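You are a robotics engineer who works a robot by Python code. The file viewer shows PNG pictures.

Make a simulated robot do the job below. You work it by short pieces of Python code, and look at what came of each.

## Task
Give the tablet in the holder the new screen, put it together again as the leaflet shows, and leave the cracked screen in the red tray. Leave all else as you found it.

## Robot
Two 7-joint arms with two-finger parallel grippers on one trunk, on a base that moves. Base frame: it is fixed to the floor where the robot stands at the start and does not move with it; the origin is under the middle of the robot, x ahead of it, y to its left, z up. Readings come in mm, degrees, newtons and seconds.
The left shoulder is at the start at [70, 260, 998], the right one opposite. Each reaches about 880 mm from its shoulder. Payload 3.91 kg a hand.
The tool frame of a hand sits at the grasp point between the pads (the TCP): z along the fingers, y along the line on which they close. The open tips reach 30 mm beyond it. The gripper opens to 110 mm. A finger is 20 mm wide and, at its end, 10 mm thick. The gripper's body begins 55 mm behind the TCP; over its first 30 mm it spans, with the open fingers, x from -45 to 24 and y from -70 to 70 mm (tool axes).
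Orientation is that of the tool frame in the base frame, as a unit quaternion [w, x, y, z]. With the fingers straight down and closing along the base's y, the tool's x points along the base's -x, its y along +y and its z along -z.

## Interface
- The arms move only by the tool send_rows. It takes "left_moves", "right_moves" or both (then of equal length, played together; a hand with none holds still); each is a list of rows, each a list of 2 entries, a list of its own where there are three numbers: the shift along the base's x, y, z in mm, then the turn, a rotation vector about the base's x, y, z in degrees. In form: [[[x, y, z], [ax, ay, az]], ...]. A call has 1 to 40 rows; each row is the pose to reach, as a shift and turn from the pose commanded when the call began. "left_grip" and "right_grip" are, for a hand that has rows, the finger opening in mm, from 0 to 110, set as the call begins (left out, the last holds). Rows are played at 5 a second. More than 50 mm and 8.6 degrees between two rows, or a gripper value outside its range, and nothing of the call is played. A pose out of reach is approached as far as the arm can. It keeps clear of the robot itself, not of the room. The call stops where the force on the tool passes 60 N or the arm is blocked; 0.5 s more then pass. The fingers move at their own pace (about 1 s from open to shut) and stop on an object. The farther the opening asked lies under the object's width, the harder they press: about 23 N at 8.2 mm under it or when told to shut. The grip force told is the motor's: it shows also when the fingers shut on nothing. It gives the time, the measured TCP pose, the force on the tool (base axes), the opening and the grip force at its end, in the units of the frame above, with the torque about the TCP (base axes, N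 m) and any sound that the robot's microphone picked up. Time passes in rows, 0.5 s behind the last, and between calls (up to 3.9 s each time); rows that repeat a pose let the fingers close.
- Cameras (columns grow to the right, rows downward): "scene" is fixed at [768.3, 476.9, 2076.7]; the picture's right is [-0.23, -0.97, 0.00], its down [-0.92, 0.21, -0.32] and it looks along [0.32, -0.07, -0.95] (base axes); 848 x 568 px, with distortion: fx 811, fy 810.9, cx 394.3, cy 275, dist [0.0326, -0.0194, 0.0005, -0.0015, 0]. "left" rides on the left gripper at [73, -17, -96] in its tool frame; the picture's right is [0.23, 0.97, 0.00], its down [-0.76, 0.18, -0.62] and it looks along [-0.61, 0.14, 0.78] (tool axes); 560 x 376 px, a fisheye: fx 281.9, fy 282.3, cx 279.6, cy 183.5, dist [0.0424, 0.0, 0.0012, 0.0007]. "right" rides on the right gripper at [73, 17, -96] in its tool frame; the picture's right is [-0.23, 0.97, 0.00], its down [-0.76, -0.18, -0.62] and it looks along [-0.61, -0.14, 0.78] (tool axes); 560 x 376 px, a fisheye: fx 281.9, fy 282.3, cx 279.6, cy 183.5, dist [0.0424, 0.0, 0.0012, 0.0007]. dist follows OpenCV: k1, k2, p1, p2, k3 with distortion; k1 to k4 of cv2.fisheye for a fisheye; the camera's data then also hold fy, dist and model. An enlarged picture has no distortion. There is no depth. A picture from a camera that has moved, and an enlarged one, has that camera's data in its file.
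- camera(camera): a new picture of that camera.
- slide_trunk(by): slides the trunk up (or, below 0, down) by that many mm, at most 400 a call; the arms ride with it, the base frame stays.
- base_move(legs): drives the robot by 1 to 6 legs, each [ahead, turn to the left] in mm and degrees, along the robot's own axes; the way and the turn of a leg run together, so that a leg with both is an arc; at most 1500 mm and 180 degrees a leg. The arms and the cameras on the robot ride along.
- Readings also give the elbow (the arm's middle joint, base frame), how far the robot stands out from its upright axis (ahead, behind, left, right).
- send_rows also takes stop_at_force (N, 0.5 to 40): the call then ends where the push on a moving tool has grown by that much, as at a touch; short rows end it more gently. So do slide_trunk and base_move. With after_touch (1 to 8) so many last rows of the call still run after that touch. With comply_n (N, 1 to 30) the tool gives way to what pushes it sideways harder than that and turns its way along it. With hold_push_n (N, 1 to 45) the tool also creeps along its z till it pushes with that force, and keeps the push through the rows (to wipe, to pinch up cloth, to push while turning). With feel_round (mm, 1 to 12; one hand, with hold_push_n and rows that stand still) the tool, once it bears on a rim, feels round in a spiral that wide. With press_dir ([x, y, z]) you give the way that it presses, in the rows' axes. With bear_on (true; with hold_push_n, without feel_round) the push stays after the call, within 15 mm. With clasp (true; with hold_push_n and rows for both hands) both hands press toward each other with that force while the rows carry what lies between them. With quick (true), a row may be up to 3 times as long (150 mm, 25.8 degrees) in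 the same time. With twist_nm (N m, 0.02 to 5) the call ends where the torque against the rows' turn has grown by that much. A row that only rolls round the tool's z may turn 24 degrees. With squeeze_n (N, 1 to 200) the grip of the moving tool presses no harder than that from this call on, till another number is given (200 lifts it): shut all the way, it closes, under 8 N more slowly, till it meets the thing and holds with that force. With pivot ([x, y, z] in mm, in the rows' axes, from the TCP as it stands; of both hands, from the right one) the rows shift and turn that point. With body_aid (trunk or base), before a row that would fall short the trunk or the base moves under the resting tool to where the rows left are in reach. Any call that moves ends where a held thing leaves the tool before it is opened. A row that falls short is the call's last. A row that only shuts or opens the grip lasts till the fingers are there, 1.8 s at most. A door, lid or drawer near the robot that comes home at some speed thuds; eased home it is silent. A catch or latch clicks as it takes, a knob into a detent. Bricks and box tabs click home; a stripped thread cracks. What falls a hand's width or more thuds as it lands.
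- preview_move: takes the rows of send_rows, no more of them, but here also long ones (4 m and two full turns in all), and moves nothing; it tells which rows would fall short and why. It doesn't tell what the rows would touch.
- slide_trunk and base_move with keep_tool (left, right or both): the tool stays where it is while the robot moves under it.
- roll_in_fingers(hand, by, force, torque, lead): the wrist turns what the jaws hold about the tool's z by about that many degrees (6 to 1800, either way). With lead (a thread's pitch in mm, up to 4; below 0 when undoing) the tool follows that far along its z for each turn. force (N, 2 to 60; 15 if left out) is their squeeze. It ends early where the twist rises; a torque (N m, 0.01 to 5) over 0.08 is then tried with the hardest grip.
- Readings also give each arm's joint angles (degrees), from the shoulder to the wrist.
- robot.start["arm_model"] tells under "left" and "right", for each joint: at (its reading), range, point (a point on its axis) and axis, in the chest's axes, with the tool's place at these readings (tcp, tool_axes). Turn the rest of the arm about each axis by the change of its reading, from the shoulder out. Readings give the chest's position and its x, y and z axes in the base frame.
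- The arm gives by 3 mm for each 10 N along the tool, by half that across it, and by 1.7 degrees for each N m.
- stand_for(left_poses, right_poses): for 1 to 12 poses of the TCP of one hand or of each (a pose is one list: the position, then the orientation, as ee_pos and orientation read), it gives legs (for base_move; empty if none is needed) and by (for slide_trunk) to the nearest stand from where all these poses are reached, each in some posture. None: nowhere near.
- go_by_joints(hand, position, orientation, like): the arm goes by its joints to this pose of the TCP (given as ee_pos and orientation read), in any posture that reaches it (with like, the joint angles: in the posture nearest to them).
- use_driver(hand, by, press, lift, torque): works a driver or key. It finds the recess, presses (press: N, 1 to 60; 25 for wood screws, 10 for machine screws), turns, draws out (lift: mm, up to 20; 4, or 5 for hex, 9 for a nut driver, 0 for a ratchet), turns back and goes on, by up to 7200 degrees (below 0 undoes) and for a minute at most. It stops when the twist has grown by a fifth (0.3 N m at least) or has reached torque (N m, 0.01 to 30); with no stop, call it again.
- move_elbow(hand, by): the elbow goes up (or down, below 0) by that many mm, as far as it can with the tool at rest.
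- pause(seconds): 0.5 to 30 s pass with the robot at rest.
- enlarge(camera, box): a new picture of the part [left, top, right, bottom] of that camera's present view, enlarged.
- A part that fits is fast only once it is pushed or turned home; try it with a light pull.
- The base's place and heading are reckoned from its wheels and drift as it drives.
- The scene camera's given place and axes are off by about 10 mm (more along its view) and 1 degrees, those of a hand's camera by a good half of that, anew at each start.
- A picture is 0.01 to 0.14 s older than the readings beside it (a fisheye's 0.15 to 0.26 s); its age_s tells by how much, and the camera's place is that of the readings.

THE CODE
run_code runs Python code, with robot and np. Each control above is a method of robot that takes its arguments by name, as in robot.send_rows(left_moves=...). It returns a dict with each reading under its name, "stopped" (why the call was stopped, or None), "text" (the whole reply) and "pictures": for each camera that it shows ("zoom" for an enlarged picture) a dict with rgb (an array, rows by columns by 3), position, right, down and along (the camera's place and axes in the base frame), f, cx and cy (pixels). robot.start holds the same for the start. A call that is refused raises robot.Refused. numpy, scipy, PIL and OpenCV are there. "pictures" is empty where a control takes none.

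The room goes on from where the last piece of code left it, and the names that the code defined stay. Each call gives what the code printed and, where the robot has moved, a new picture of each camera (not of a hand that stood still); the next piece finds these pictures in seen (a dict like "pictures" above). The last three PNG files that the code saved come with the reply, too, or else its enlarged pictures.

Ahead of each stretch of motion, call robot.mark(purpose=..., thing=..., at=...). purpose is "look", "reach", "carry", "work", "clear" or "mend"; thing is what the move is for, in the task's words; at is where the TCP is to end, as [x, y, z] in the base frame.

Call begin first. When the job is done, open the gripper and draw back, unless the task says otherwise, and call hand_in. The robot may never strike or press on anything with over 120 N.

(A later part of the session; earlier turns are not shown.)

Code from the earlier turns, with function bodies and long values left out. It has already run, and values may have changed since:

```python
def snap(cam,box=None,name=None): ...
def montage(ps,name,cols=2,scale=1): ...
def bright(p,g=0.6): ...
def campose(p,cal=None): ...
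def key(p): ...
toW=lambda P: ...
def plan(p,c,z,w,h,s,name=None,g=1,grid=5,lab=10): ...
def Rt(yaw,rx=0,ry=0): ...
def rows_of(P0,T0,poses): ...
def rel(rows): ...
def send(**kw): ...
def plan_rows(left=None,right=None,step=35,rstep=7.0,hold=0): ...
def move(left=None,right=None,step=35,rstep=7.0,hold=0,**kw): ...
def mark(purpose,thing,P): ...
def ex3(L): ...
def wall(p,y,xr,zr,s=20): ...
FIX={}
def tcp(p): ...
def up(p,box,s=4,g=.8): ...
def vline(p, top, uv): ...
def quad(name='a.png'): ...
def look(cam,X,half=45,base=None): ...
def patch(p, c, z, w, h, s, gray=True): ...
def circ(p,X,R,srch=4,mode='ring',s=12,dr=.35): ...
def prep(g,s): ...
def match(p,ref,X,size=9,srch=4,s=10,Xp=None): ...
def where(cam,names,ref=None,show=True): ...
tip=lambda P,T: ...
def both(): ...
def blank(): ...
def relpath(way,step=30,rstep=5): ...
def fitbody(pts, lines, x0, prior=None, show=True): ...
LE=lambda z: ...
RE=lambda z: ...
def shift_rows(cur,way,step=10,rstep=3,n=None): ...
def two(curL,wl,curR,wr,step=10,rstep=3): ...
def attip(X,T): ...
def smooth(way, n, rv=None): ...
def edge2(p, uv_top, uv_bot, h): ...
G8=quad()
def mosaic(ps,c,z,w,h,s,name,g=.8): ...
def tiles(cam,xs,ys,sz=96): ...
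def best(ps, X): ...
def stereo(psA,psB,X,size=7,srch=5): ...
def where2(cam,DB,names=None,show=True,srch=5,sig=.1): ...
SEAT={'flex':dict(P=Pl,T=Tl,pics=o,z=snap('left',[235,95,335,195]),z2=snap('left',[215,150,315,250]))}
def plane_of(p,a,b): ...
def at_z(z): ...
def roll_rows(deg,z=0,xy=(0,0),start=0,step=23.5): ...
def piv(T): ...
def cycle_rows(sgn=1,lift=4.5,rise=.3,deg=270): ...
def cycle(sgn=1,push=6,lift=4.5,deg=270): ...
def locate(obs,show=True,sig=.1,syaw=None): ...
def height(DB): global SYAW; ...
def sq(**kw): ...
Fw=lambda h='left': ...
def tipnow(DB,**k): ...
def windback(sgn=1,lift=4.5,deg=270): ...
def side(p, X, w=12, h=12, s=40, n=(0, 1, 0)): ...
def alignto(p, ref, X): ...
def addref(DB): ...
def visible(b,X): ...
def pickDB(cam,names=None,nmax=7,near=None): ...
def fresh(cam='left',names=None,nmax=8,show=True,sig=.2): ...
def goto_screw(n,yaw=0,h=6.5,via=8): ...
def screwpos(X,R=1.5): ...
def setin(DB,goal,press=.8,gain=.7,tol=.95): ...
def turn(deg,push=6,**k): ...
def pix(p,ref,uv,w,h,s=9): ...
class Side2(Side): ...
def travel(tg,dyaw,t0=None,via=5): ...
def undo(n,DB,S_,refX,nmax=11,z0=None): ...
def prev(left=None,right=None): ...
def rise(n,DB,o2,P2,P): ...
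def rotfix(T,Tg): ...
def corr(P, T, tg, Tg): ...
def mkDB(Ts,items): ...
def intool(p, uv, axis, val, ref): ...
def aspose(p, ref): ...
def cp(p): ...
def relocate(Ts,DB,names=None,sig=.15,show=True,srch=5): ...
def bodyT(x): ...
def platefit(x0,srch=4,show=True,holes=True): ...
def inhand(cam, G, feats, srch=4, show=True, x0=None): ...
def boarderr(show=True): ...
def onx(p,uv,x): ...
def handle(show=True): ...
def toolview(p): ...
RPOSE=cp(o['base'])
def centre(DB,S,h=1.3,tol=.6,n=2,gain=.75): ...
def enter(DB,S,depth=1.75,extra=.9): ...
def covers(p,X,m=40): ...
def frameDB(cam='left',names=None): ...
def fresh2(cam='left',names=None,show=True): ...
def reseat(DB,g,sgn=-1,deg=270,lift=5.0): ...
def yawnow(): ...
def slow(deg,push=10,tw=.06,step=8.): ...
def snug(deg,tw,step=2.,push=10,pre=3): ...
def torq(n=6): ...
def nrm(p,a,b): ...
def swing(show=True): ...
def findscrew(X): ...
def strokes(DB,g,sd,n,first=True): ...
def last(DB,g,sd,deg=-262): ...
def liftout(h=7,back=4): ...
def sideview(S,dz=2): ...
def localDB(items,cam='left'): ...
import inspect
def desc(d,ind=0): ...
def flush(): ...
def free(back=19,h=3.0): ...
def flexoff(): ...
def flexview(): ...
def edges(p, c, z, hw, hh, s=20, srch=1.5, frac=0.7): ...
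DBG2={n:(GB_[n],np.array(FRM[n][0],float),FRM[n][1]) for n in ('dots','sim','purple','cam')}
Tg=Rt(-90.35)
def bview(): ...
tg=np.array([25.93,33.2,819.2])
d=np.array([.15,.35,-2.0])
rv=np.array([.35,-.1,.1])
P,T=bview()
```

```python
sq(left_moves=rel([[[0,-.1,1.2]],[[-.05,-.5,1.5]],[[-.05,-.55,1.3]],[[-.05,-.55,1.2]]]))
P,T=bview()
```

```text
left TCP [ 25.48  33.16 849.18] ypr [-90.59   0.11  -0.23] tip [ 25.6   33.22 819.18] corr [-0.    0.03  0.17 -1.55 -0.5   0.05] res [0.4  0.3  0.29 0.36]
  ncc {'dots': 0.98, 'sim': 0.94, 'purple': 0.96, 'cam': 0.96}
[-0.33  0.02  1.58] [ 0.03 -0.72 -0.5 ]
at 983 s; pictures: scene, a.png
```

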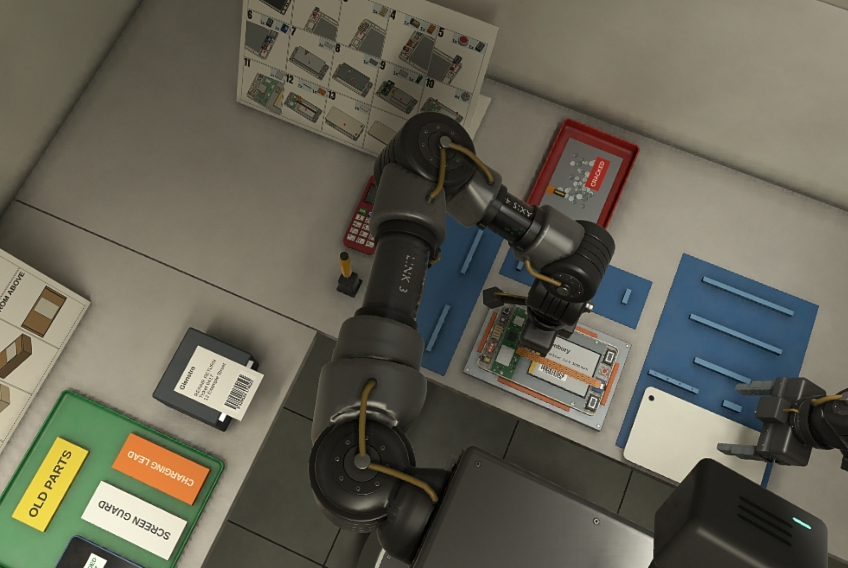

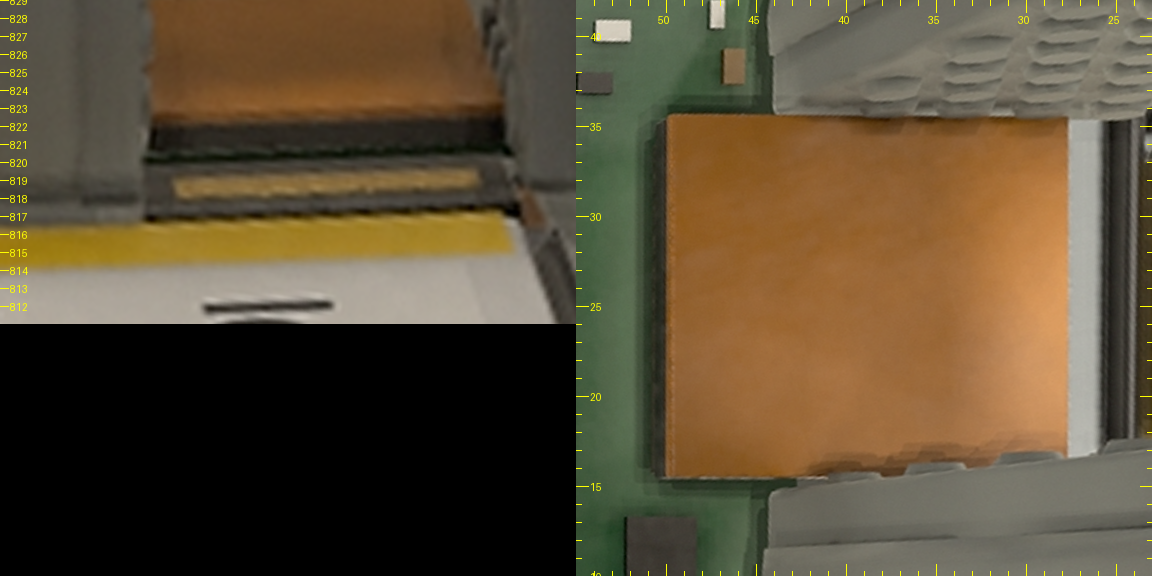

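```python
sq(left_moves=rel([[[.15,-.35,-.4]],[[.2,-.4,-1.0]],[[.2,-.4,-1.1]]]))
P,T=bview()
```

```text
left TCP [ 25.91  33.07 847.9 ] ypr [-90.53   0.19  -0.09] tip [ 25.95  33.17 817.9 ] corr [-0.    0.03  0.14 -1.68  0.22  1.02] res [0.33 0.28 0.27 0.28]
  ncc {'dots': 0.98, 'sim': 0.94, 'purple': 0.96, 'cam': 0.96}
[ 0.02 -0.03  0.3 ] [0.01 1.   1.3 ]
at 984 s; pictures: scene, a.png
```

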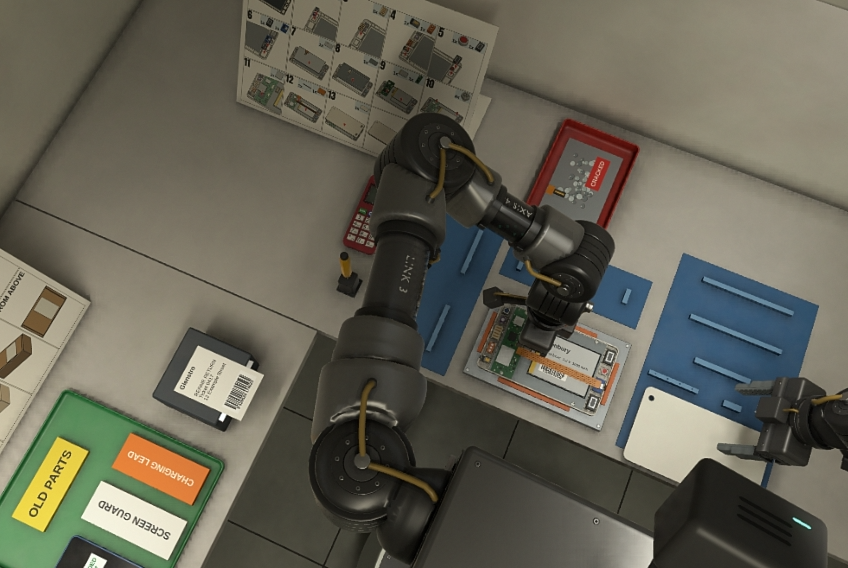

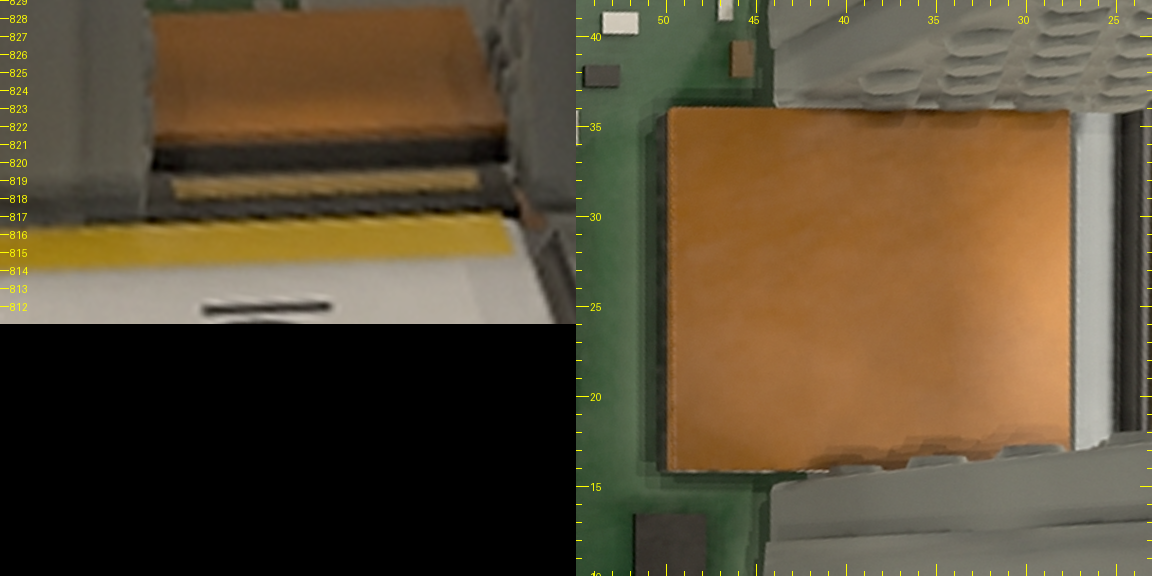

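```python
mark('clear','bridge cable',[26,33,855])
sq(left_moves=rel([[[0,-.1,.15]]]*2+[[[0,-.1,.8]],[[0,0,2.5]],[[0,0,5]],[[0,0,7]],[[0,0,7.3]]]),left_grip=26)
def bview2(z=819.1):
    FIX[key(snap('right'))]=(np.eye(3),RPOSE['position']-toW(campose(snap('right'))[1]))
    a=side(look('right',np.array([26,28,819]),16),np.array([26,28,820.]),32,18,18)
    P,T,o=where2('left',DBG2,sig=.15)
    pz=look('left',np.array([26,39,820]),45)
    print(edges(pz,(25.9,38.4),z,11,10))
    montage([a,plan(pz,(26,39),z,32,32,18,None,.8,1,5),plan(SEAT['bridge']['z'],(26,39),z,32,32,18,None,.8,1,5)],'a.png',3);return P,T
P,T=bview2()
```

```text
left TCP [ 26.82  33.16 853.08] ypr [-90.62   0.19  -0.08] tip [ 26.86  33.26 823.08] corr [ 0.    0.01  0.05 -1.08  0.76 -1.4 ] res [0.43 0.15 0.19]
  ncc {'sim': 0.94, 'purple': 0.95, 'cam': 0.97}
{'left': (50.86, -0.36, 0.02), 'right': (28.51, -0.42, 0.01), 'far': (35.92, 1.2, 0.25), 'near': (15.83, -0.41, 0.01)}
at 986 s; pictures: scene, left, a.png
```

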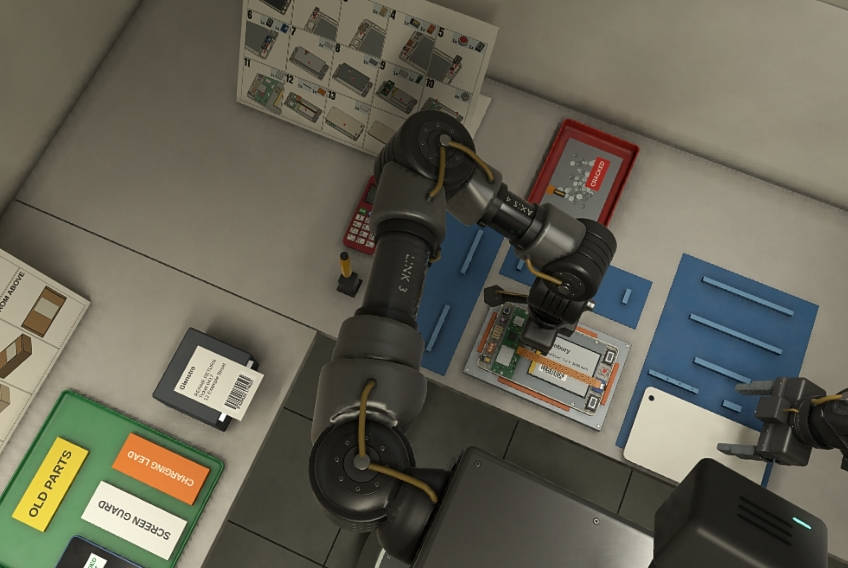

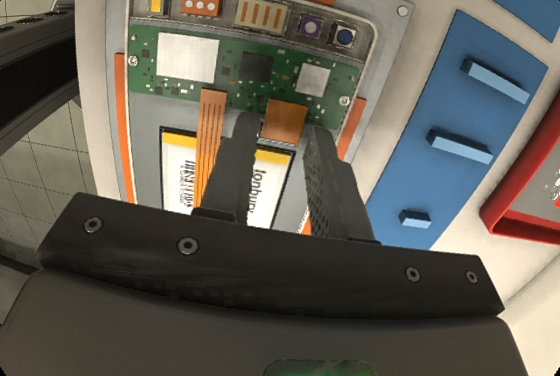

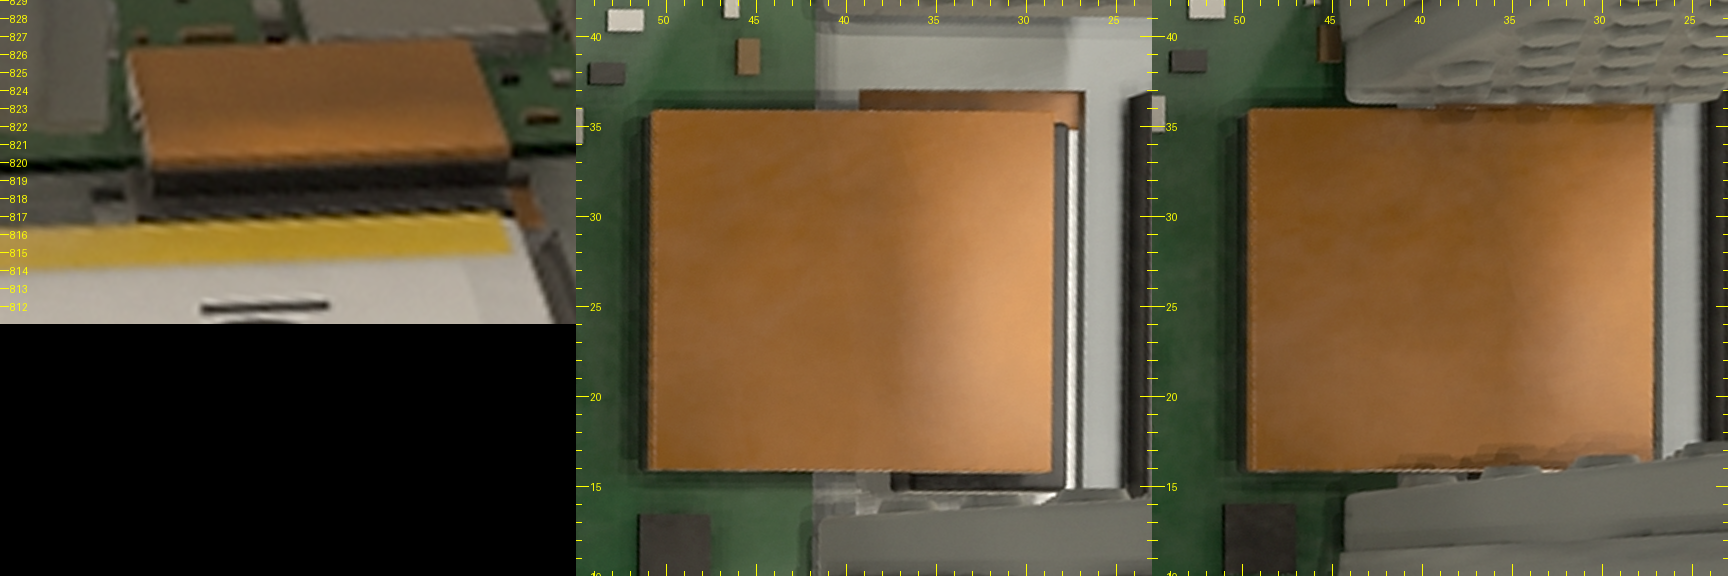

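```python
mark('work','bridge cable',[25.9,39,850])
rows=[[[-.3,2,.5]],[[-.8,4.5,.5]],[[-.9,6,.3]],[[-.9,6,-.5]]]+[[[-.9,y,-z]] for y,z in ((6,1.6),(6,2.6),(5.8,3.6),(5.5,4.6),(5.3,5.6),(5.3,6.6),(5.3,7.6),(5.3,8.2))]
r=send(left_moves=rel(rows),left_grip=0,stop_at_force=16)
P,T,o=where2('left',DBG2,sig=.15)
```

```text
t 988.4 stopped: None ["left joints allow a turn about the tool's z of: [270.0, -80.0]", 'heard: snap']
left P [ 26.45  38.71 851.6 ] ypr [-90.78   0.2   -0.1 ] F [0.43 0.94 7.5 ] M [-0.03 -0.02 -0.02] w 0.1 gf 18.0 q [84, 20, -112, 114, -70, -15, 93]
left TCP [ 25.51  37.95 849.93] ypr [-90.62   0.17  -0.1 ] tip [ 25.56  38.04 819.93] corr [-0.01  0.03  0.14 -2.   -0.69  0.81] res [0.35 0.29 0.28 0.3 ]
  ncc {'dots': 0.98, 'sim': 0.94, 'purple': 0.96, 'cam': 0.95}
at 988 s; pictures: scene, left, 4362_zoom.png, 4363_zoom.png, 4364_zoom.png
```

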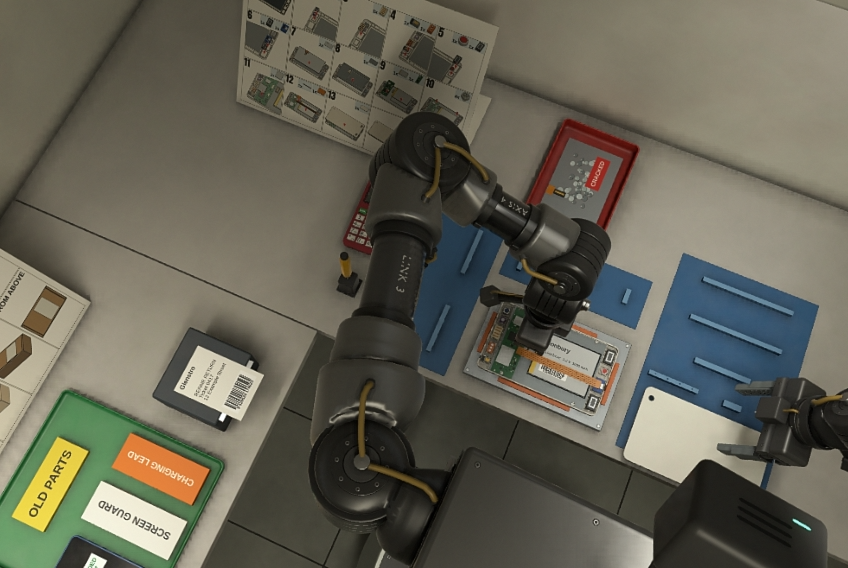

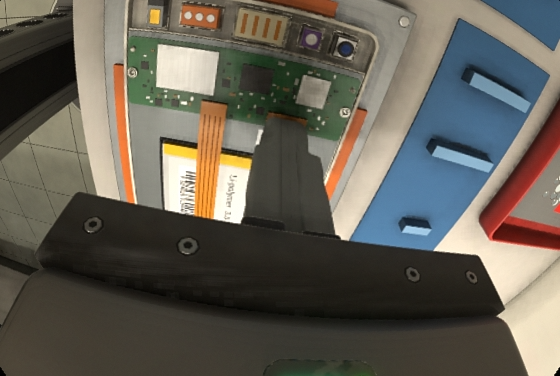

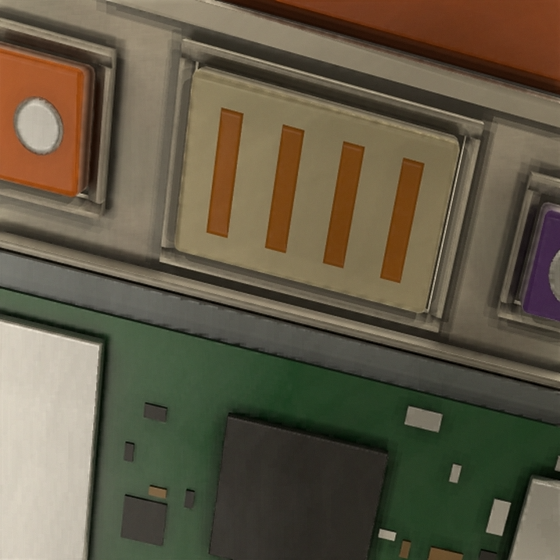

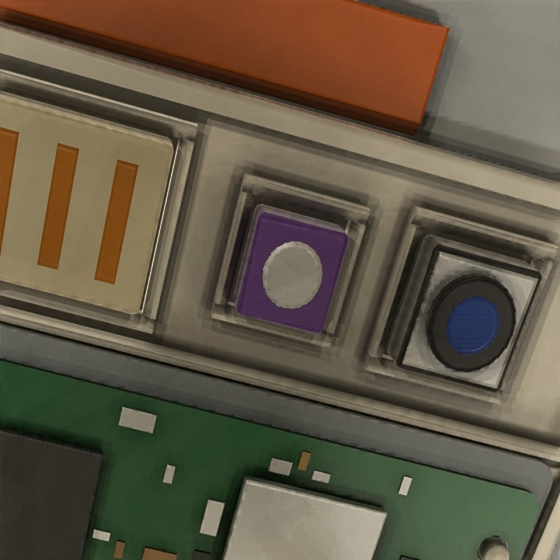

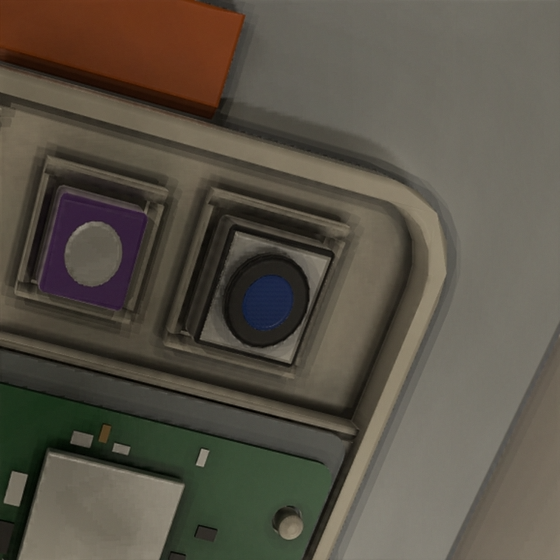

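```python
for n in ['COVPARK','G8','REFL','REF','CL0','XW']:
    print(n,desc(globals()[n])[:1500],'\n')
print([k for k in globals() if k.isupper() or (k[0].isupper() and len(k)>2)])
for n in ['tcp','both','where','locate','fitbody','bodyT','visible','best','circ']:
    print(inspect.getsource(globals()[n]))
```

```text
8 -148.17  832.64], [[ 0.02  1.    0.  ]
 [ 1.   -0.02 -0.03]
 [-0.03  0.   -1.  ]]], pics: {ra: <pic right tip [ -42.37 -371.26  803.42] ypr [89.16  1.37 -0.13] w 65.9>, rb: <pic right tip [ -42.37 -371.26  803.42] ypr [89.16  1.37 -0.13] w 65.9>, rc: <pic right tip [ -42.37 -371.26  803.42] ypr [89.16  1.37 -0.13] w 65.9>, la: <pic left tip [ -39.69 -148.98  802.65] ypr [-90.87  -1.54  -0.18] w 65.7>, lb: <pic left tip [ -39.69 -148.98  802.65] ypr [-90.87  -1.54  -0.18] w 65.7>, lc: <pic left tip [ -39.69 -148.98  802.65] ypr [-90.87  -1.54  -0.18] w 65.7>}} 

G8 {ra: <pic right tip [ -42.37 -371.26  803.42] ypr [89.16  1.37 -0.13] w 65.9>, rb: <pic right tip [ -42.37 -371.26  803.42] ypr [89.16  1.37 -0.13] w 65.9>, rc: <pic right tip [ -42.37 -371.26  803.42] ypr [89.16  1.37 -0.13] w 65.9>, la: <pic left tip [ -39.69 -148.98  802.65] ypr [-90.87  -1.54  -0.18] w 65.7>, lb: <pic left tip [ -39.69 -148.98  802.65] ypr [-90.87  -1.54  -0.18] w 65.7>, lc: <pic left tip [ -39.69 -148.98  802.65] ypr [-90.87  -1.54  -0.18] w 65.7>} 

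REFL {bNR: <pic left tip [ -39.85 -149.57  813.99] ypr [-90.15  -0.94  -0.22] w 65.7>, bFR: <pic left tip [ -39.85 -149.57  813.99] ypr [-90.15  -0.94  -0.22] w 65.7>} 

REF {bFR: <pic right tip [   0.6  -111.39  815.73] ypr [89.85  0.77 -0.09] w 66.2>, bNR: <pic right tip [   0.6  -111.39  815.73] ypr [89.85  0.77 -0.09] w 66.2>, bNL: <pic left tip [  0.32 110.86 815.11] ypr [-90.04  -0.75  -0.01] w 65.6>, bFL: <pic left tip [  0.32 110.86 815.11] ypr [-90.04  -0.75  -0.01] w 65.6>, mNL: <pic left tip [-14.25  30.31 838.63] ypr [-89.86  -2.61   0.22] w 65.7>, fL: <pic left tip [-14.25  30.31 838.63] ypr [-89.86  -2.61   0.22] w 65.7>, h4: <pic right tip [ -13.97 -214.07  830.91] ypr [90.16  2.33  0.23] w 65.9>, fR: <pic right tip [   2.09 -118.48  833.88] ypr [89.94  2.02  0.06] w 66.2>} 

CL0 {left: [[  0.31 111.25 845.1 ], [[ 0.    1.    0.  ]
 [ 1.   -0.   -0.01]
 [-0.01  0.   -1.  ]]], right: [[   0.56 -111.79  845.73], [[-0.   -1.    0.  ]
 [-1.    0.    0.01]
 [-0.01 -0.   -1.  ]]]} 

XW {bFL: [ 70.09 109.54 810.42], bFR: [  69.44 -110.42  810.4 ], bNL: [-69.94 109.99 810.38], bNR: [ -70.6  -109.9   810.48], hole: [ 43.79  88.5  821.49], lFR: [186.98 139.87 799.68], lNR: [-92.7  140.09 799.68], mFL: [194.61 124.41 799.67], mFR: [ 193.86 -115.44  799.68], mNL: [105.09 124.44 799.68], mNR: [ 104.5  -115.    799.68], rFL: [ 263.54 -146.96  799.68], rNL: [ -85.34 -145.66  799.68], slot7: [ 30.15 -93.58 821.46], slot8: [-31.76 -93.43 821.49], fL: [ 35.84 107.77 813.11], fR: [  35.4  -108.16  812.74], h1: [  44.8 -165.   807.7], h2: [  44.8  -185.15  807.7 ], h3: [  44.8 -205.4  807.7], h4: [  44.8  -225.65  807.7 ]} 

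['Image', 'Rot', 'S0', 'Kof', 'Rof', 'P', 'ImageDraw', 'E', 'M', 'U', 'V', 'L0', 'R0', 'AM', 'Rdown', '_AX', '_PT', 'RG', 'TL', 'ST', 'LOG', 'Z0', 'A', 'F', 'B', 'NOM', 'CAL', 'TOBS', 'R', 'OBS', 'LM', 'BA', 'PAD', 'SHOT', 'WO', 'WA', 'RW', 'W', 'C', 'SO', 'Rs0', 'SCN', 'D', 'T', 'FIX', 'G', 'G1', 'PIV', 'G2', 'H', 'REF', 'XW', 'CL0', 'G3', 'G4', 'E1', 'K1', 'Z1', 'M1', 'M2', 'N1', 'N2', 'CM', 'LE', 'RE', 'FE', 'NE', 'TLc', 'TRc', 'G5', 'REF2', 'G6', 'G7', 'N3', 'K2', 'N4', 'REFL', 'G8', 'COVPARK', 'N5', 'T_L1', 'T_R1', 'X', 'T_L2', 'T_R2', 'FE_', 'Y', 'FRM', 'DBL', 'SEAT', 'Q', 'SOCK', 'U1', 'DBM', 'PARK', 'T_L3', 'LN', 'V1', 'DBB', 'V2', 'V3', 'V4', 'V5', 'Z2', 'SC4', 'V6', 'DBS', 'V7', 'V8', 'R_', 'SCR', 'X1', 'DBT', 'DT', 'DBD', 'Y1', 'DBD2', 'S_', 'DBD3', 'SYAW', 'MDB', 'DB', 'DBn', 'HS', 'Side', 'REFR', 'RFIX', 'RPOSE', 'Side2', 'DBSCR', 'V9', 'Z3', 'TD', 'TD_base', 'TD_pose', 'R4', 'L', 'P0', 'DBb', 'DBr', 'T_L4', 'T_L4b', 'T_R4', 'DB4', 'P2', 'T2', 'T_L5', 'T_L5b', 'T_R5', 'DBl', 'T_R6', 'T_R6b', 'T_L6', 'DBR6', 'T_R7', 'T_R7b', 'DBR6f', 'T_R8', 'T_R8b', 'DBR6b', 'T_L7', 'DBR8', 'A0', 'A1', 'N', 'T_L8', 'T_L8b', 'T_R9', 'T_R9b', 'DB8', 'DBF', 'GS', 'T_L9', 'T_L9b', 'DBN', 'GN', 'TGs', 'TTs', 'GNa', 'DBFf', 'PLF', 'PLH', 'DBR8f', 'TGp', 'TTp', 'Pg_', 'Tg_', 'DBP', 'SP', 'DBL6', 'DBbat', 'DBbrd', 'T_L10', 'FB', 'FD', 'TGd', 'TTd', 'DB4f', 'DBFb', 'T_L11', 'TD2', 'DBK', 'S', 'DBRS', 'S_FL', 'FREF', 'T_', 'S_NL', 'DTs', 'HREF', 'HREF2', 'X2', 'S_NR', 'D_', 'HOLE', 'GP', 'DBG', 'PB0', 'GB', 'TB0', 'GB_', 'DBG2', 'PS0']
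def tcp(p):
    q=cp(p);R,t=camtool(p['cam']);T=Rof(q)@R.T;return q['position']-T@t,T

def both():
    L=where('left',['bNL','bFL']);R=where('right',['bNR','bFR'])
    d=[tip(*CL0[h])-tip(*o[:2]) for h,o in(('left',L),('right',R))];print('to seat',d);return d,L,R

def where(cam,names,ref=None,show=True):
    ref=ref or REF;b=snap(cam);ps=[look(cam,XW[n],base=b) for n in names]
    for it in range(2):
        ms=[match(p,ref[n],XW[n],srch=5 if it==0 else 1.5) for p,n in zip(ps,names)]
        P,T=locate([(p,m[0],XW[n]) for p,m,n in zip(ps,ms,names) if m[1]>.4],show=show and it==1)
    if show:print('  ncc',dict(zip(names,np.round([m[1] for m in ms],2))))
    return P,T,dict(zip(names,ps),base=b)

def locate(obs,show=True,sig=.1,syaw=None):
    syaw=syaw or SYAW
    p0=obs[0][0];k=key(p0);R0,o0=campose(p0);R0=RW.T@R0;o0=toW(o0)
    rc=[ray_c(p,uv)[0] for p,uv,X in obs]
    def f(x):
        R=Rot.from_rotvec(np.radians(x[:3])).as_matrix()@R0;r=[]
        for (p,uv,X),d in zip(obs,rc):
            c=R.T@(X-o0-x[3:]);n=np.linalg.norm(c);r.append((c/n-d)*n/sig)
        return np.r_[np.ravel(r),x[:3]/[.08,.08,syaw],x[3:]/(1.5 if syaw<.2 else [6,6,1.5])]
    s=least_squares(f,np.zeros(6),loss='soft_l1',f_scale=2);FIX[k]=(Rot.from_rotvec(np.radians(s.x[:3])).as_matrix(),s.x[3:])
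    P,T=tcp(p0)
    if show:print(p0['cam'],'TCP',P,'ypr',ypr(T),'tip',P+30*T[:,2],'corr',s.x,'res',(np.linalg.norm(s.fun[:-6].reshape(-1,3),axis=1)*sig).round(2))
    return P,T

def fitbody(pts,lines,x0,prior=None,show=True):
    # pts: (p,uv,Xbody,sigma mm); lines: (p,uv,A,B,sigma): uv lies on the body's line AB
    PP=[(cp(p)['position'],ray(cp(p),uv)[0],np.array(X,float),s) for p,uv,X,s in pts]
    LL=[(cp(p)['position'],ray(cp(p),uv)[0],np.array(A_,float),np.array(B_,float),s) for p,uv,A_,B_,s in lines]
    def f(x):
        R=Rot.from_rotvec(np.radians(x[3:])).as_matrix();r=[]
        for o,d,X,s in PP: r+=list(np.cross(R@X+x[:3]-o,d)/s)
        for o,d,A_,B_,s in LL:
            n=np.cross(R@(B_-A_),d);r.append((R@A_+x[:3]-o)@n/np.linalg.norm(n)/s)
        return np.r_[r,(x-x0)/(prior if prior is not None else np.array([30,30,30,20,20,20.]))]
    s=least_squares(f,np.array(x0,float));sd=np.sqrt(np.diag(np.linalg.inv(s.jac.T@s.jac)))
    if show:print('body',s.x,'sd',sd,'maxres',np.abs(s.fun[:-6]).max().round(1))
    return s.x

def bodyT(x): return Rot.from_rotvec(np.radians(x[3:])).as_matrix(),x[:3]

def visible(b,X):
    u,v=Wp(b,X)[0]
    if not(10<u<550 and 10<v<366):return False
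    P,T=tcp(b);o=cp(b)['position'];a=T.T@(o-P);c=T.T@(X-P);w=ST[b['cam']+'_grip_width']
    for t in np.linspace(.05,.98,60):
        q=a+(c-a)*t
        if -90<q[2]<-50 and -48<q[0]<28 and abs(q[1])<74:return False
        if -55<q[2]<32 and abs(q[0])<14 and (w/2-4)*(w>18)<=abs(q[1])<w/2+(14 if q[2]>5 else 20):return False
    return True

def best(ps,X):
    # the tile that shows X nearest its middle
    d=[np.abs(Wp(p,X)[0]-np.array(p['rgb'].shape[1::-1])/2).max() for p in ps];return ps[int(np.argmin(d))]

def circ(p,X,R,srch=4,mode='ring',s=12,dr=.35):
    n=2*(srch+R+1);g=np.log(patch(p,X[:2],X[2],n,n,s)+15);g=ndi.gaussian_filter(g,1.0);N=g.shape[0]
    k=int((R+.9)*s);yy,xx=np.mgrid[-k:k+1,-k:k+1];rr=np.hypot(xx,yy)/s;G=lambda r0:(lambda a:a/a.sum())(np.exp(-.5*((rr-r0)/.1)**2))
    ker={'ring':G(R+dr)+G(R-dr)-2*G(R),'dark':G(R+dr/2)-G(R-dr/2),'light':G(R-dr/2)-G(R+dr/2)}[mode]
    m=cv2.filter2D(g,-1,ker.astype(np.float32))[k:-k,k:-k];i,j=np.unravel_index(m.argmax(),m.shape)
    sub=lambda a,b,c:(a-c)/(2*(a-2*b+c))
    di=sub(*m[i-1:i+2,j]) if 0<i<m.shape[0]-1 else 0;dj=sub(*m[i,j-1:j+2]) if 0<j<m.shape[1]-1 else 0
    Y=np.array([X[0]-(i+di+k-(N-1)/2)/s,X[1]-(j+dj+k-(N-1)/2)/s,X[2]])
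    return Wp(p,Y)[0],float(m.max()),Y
at 988 s; pictures: none, as the robot has not moved
```

```python
for n in ['G','G1','G2','G3','G4','G5','G6','G7','CM','N5','N4']:
    print(n,desc(globals()[n])[:700],'\n')
montage([bright(G8[k],.8) for k in ('la','lb','lc','ra','rb','rc')],'a.png',3)
```

```text
G {P: [-10.73  33.12 847.6 ], T: [[-0.    1.    0.  ]
 [ 1.    0.    0.01]
 [ 0.01  0.   -1.  ]], pics: {dots: <pic left tip [-10.67  33.29 817.6 ] ypr [-89.8    0.32  -0.12] w 12.4>, sim: <pic left tip [-10.67  33.29 817.6 ] ypr [-89.8    0.32  -0.12] w 12.4>, purple: <pic left tip [-10.67  33.29 817.6 ] ypr [-89.8    0.32  -0.12] w 12.4>, cam: <pic left tip [-10.67  33.29 817.6 ] ypr [-89.8    0.32  -0.12] w 12.4>, bFL: <pic left tip [-10.67  33.29 817.6 ] ypr [-89.8    0.32  -0.12] w 12.4>, fNL: <pic left tip [-10.67  33.29 817.6 ] ypr [-89.8    0.32  -0.12] w 12.4>, fFL: <pic left tip [-10.67  33.29 817.6 ] ypr [-89.8    0.32  -0.12] w 12.4>, base: <pic left tip [-10.67  33.29 817.6 ] ypr  

G1 {ra: <pic right tip [   0.6  -111.39  815.73] ypr [89.85  0.77 -0.09] w 66.2>, rb: <pic right tip [   0.6  -111.39  815.73] ypr [89.85  0.77 -0.09] w 66.2>, rc: <pic right tip [   0.6  -111.39  815.73] ypr [89.85  0.77 -0.09] w 66.2>, la: <pic left tip [  0.32 110.86 815.11] ypr [-90.04  -0.75  -0.01] w 65.6>, lb: <pic left tip [  0.32 110.86 815.11] ypr [-90.04  -0.75  -0.01] w 65.6>, lc: <pic left tip [  0.32 110.86 815.11] ypr [-90.04  -0.75  -0.01] w 65.6>} 

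G2 {ra: <pic right tip [   0.84 -111.58  828.18] ypr [89.97  0.41 -0.05] w 66.2>, rb: <pic right tip [   0.84 -111.58  828.18] ypr [89.97  0.41 -0.05] w 66.2>, rc: <pic right tip [   0.84 -111.58  828.18] ypr [89.97  0.41 -0.05] w 66.2>, la: <pic left tip [  0.12 110.7  828.33] ypr [-89.92  -0.5   -0.09] w 65.6>, lb: <pic left tip [  0.12 110.7  828.33] ypr [-89.92  -0.5   -0.09] w 65.6>, lc: <pic left tip [  0.12 110.7  828.33] ypr [-89.92  -0.5   -0.09] w 65.6>} 

G3 {ra: <pic right tip [   3.15 -111.33  816.23] ypr [90.86 -0.54  0.67] w 64.0>, rb: <pic right tip [   3.15 -111.33  816.23] ypr [90.86 -0.54  0.67] w 64.0>, rc: <pic right tip [   3.15 -111.33  816.23] ypr [90.86 -0.54  0.67] w 64.0>, la: <pic left tip [ -1.69 110.97 816.03] ypr [-89.01   0.53  -0.71] w 64.5>, lb: <pic left tip [ -1.69 110.97 816.03] ypr [-89.01   0.53  -0.71] w 64.5>, lc: <pic left tip [ -1.69 110.97 816.03] ypr [-89.01   0.53  -0.71] w 64.5>} 

G4 {ra: <pic right tip [   2.1  -111.37  835.04] ypr [90.35  0.72  0.1 ] w 65.1>, rb: <pic right tip [   2.1  -111.37  835.04] ypr [90.35  0.72  0.1 ] w 65.1>, rc: <pic right tip [   2.1  -111.37  835.04] ypr [90.35  0.72  0.1 ] w 65.1>, la: <pic left tip [ -1.04 110.78 834.82] ypr [-89.55  -0.76  -0.2 ] w 65.5>, lb: <pic left tip [ -1.04 110.78 834.82] ypr [-89.55  -0.76  -0.2 ] w 65.5>, lc: <pic left tip [ -1.04 110.78 834.82] ypr [-89.55  -0.76  -0.2 ] w 65.5>} 

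G5 {ra: <pic right tip [ -11.81 -205.29  813.02] ypr [90.74  5.83 -1.17] w 65.9>, rb: <pic right tip [ -11.81 -205.29  813.02] ypr [90.74  5.83 -1.17] w 65.9>, rc: <pic right tip [ -11.81 -205.29  813.02] ypr [90.74  5.83 -1.17] w 65.9>, la: <pic left tip [-15.37  23.49 822.86] ypr [-89.32  -0.73  -1.33] w 65.7>, lb: <pic left tip [-15.37  23.49 822.86] ypr [-89.32  -0.73  -1.33] w 65.7>, lc: <pic left tip [-15.37  23.49 822.86] ypr [-89.32  -0.73  -1.33] w 65.7>} 

G6 {ra: <pic right tip [ -10.92 -199.68  811.5 ] ypr [90.62  3.93 -1.25] w 65.9>, rb: <pic right tip [ -10.92 -199.68  811.5 ] ypr [90.62  3.93 -1.25] w 65.9>, rc: <pic right tip [ -10.92 -199.68  811.5 ] ypr [90.62  3.93 -1.25] w 65.9>, la: <pic left tip [-15.52  22.85 819.36] ypr [-89.28   1.27  -1.3 ] w 65.7>, lb: <pic left tip [-15.52  22.85 819.36] ypr [-89.28   1.27  -1.3 ] w 65.7>, lc: <pic left tip [-15.52  22.85 819.36] ypr [-89.28   1.27  -1.3 ] w 65.7>} 

G7 {ra: <pic right tip [ -17.52 -240.59  827.73] ypr [90.04  1.32 -0.04] w 65.9>, rb: <pic right tip [ -17.52 -240.59  827.73] ypr [90.04  1.32 -0.04] w 65.9>, rc: <pic right tip [ -17.52 -240.59  827.73] ypr [90.04  1.32 -0.04] w 65.9>, la: <pic left tip [-20.02 -17.7  826.07] ypr [-89.83  -1.11  -0.11] w 65.7>, lb: <pic left tip [-20.02 -17.7  826.07] ypr [-89.83  -1.11  -0.11] w 65.7>, lc: <pic left tip [-20.02 -17.7  826.07] ypr [-89.83  -1.11  -0.11] w 65.7>} 

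CM {hole: [44.34 88.8   0.  ], slot7: [ 30.7  -93.28  -0.02], slot8: [-31.21 -93.13   0.  ]} 

N5 {a: <pic left tip [ -40.9  -144.9   832.16] ypr [-90.6   -3.26  -0.02] w 65.7>, b: <pic left tip [ -40.9  -144.9   832.16] ypr [-90.6   -3.26  -0.02] w 65.7>, c: <pic left tip [ -40.9  -144.9   832.16] ypr [-90.6   -3.26  -0.02] w 65.7>} 

N4 {a: <pic left tip [ -39.85 -149.57  813.99] ypr [-90.15  -0.94  -0.22] w 65.7>, b: <pic left tip [ -39.85 -149.57  813.99] ypr [-90.15  -0.94  -0.22] w 65.7>, c: <pic left tip [ -39.85 -149.57  813.99] ypr [-90.15  -0.94  -0.22] w 65.7>}
at 988 s; pictures: a.png
```

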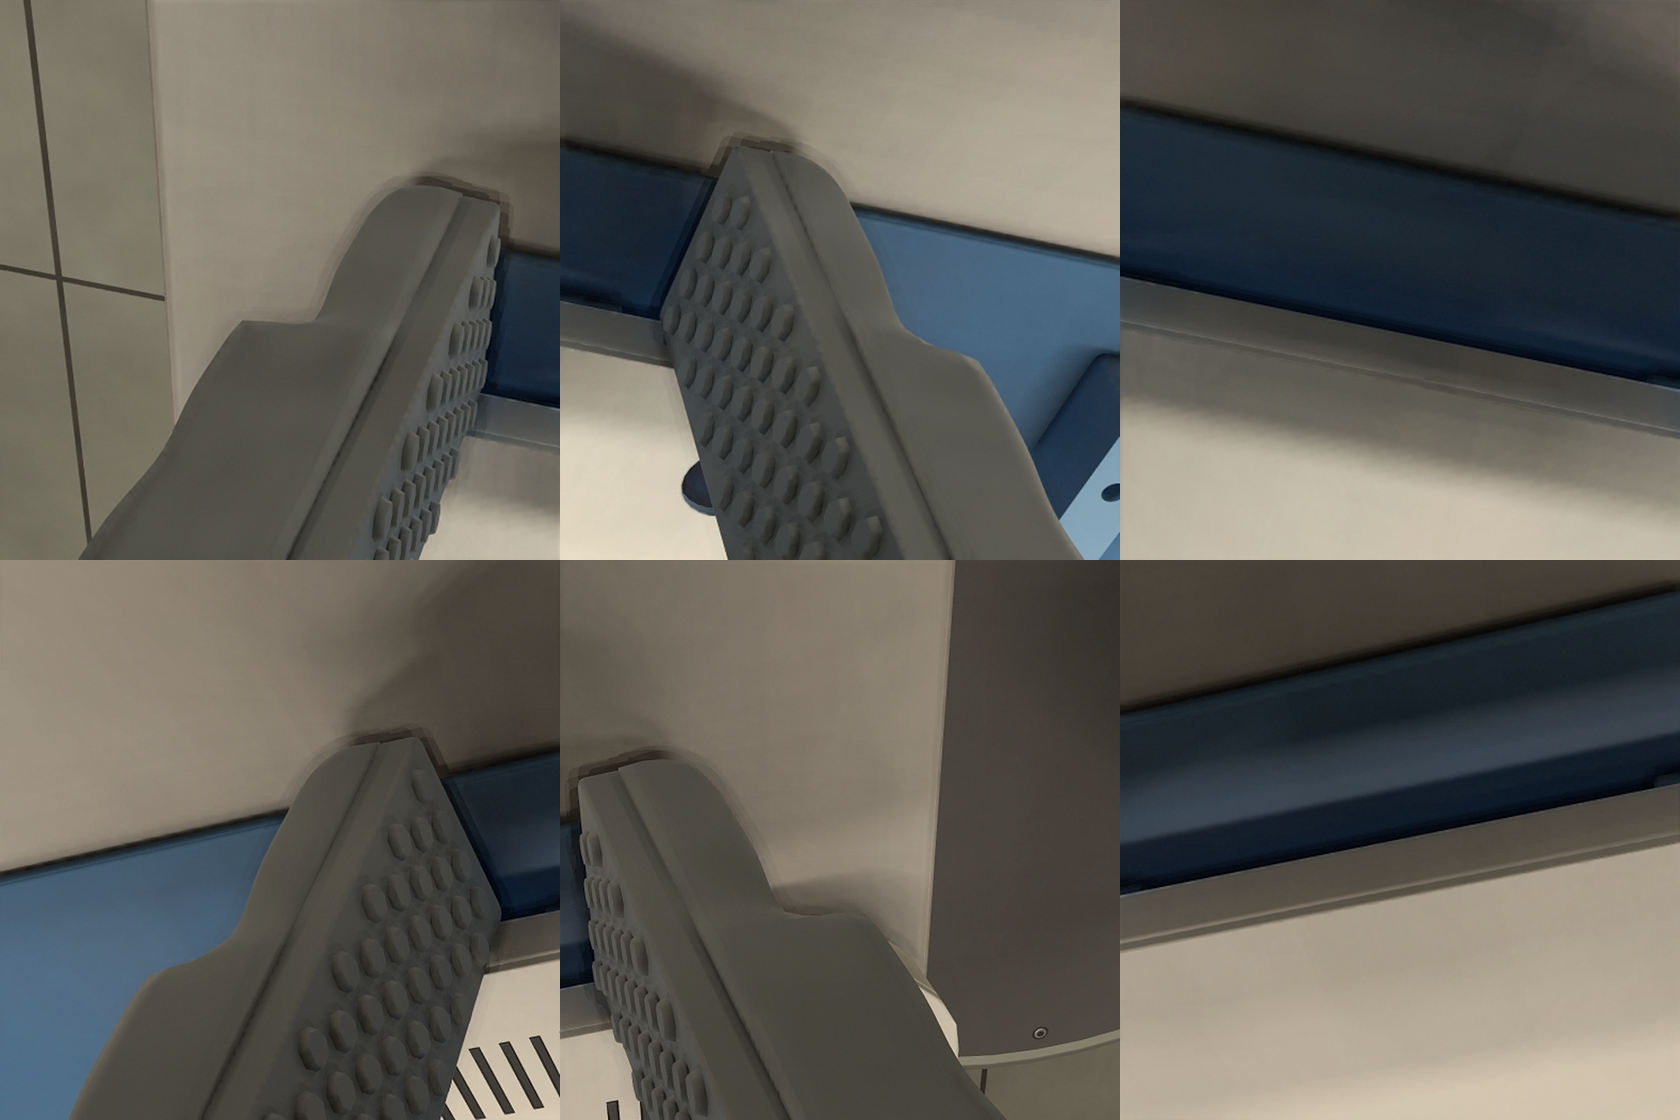

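```python
mark('clear','bridge cable',[22,25,875])
sq(left_moves=rel([[[0,0,2.5]],[[0,0,7]],[[0,-2,15]],[[-2,-8,24]],[[-3,-14,28]],[[-3,-14,28]]]),left_grip=66)
P,T=bview2()
Ts=tiles('left',[90,186,282],[20,116],96)
mosaic(Ts,(0,45),818,120,130,7,'b.png')
```

```text
['heard: pop'] None
left TCP [ 22.37  24.39 873.59] ypr [-90.42   0.03  -0.13] tip [ 22.44  24.4  843.59] corr [-0.    0.01  0.   -1.01 -0.24  0.19] res [0.06 0.05]
  ncc {'purple': 0.94, 'cam': 0.94}
{'left': (50.57, -2.36, 0.21), 'right': (28.32, -2.83, 0.26), 'far': (35.45, 3.74, 0.89), 'near': (15.8, -3.02, 0.81)}
at 990 s; pictures: scene, left, a.png, b.png
```

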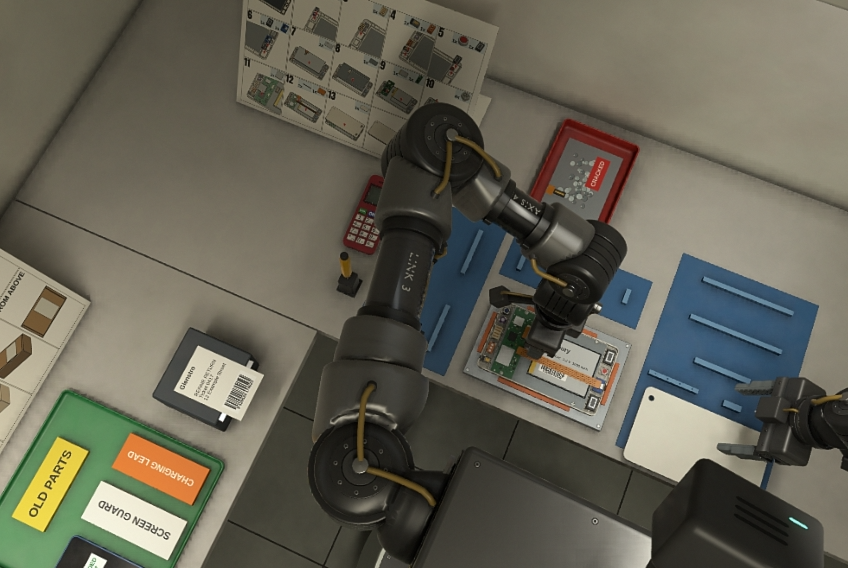

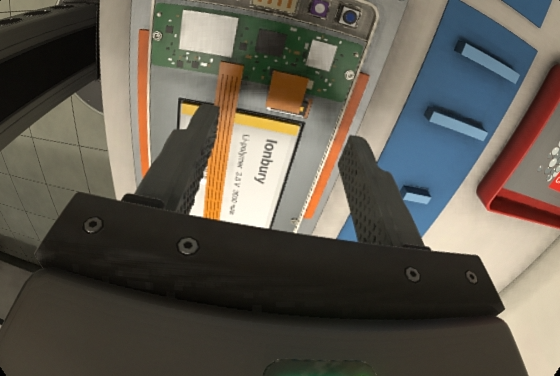

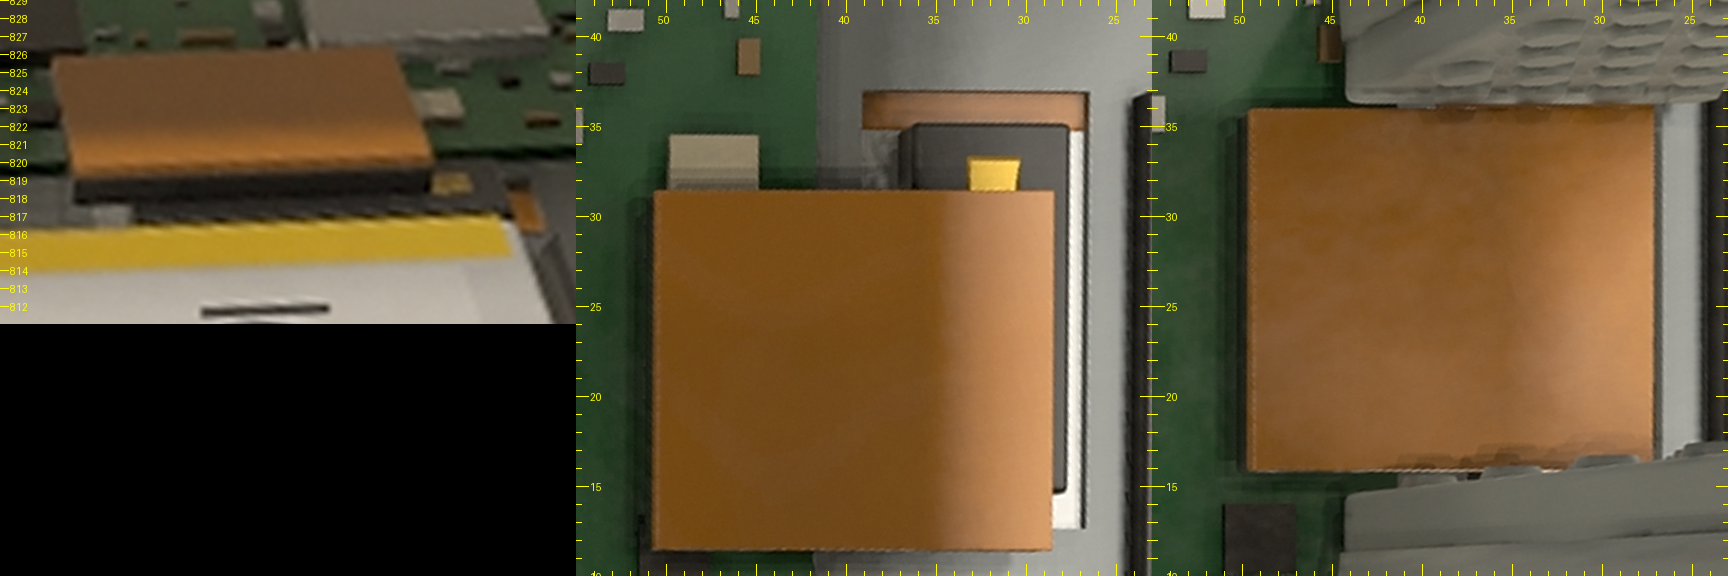

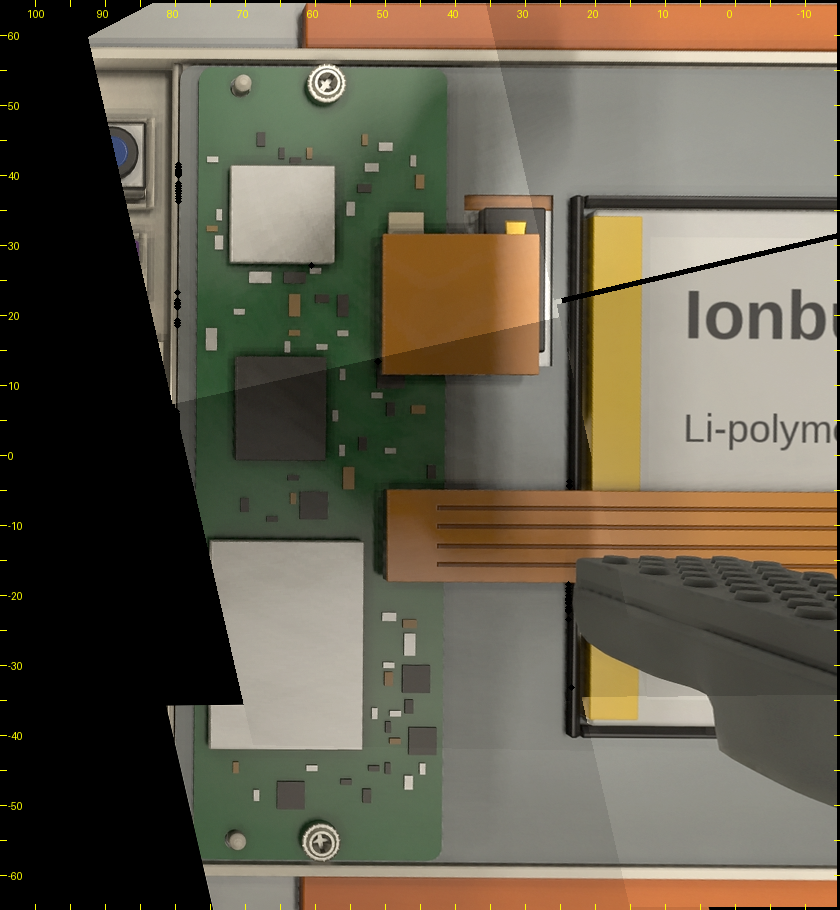

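```python
mark('mend','bridge cable',[25.5,36.5,848.4])
tg=np.array([25.55,36.8,820.3]);Tg=Rt(-90.2)
d,rv=corr(P,T,tg,Tg)
sq(left_moves=smooth([(d*[1,1,.6],rv),(d,rv,1.5)],7)+rel([[d,rv]]),left_grip=33)
P,T=bview2();print(Fw())
```

```text
left TCP [ 25.06  36.29 851.18] ypr [-90.21   0.16   0.  ] tip [ 25.05  36.37 821.19] corr [ 0.    0.03  0.13 -1.28  1.02  1.  ] res [0.31 0.26 0.25 0.27]
  ncc {'dots': 0.98, 'sim': 0.96, 'purple': 0.97, 'cam': 0.96}
{'left': (50.22, -1.6, 0.13), 'right': (27.77, -1.2, 0.16), 'far': (35.39, 0.57, 0.58), 'near': (15.64, -2.88, 0.91)}
[0.36 0.02 0.3 ]
at 992 s; pictures: scene, left, a.png
```

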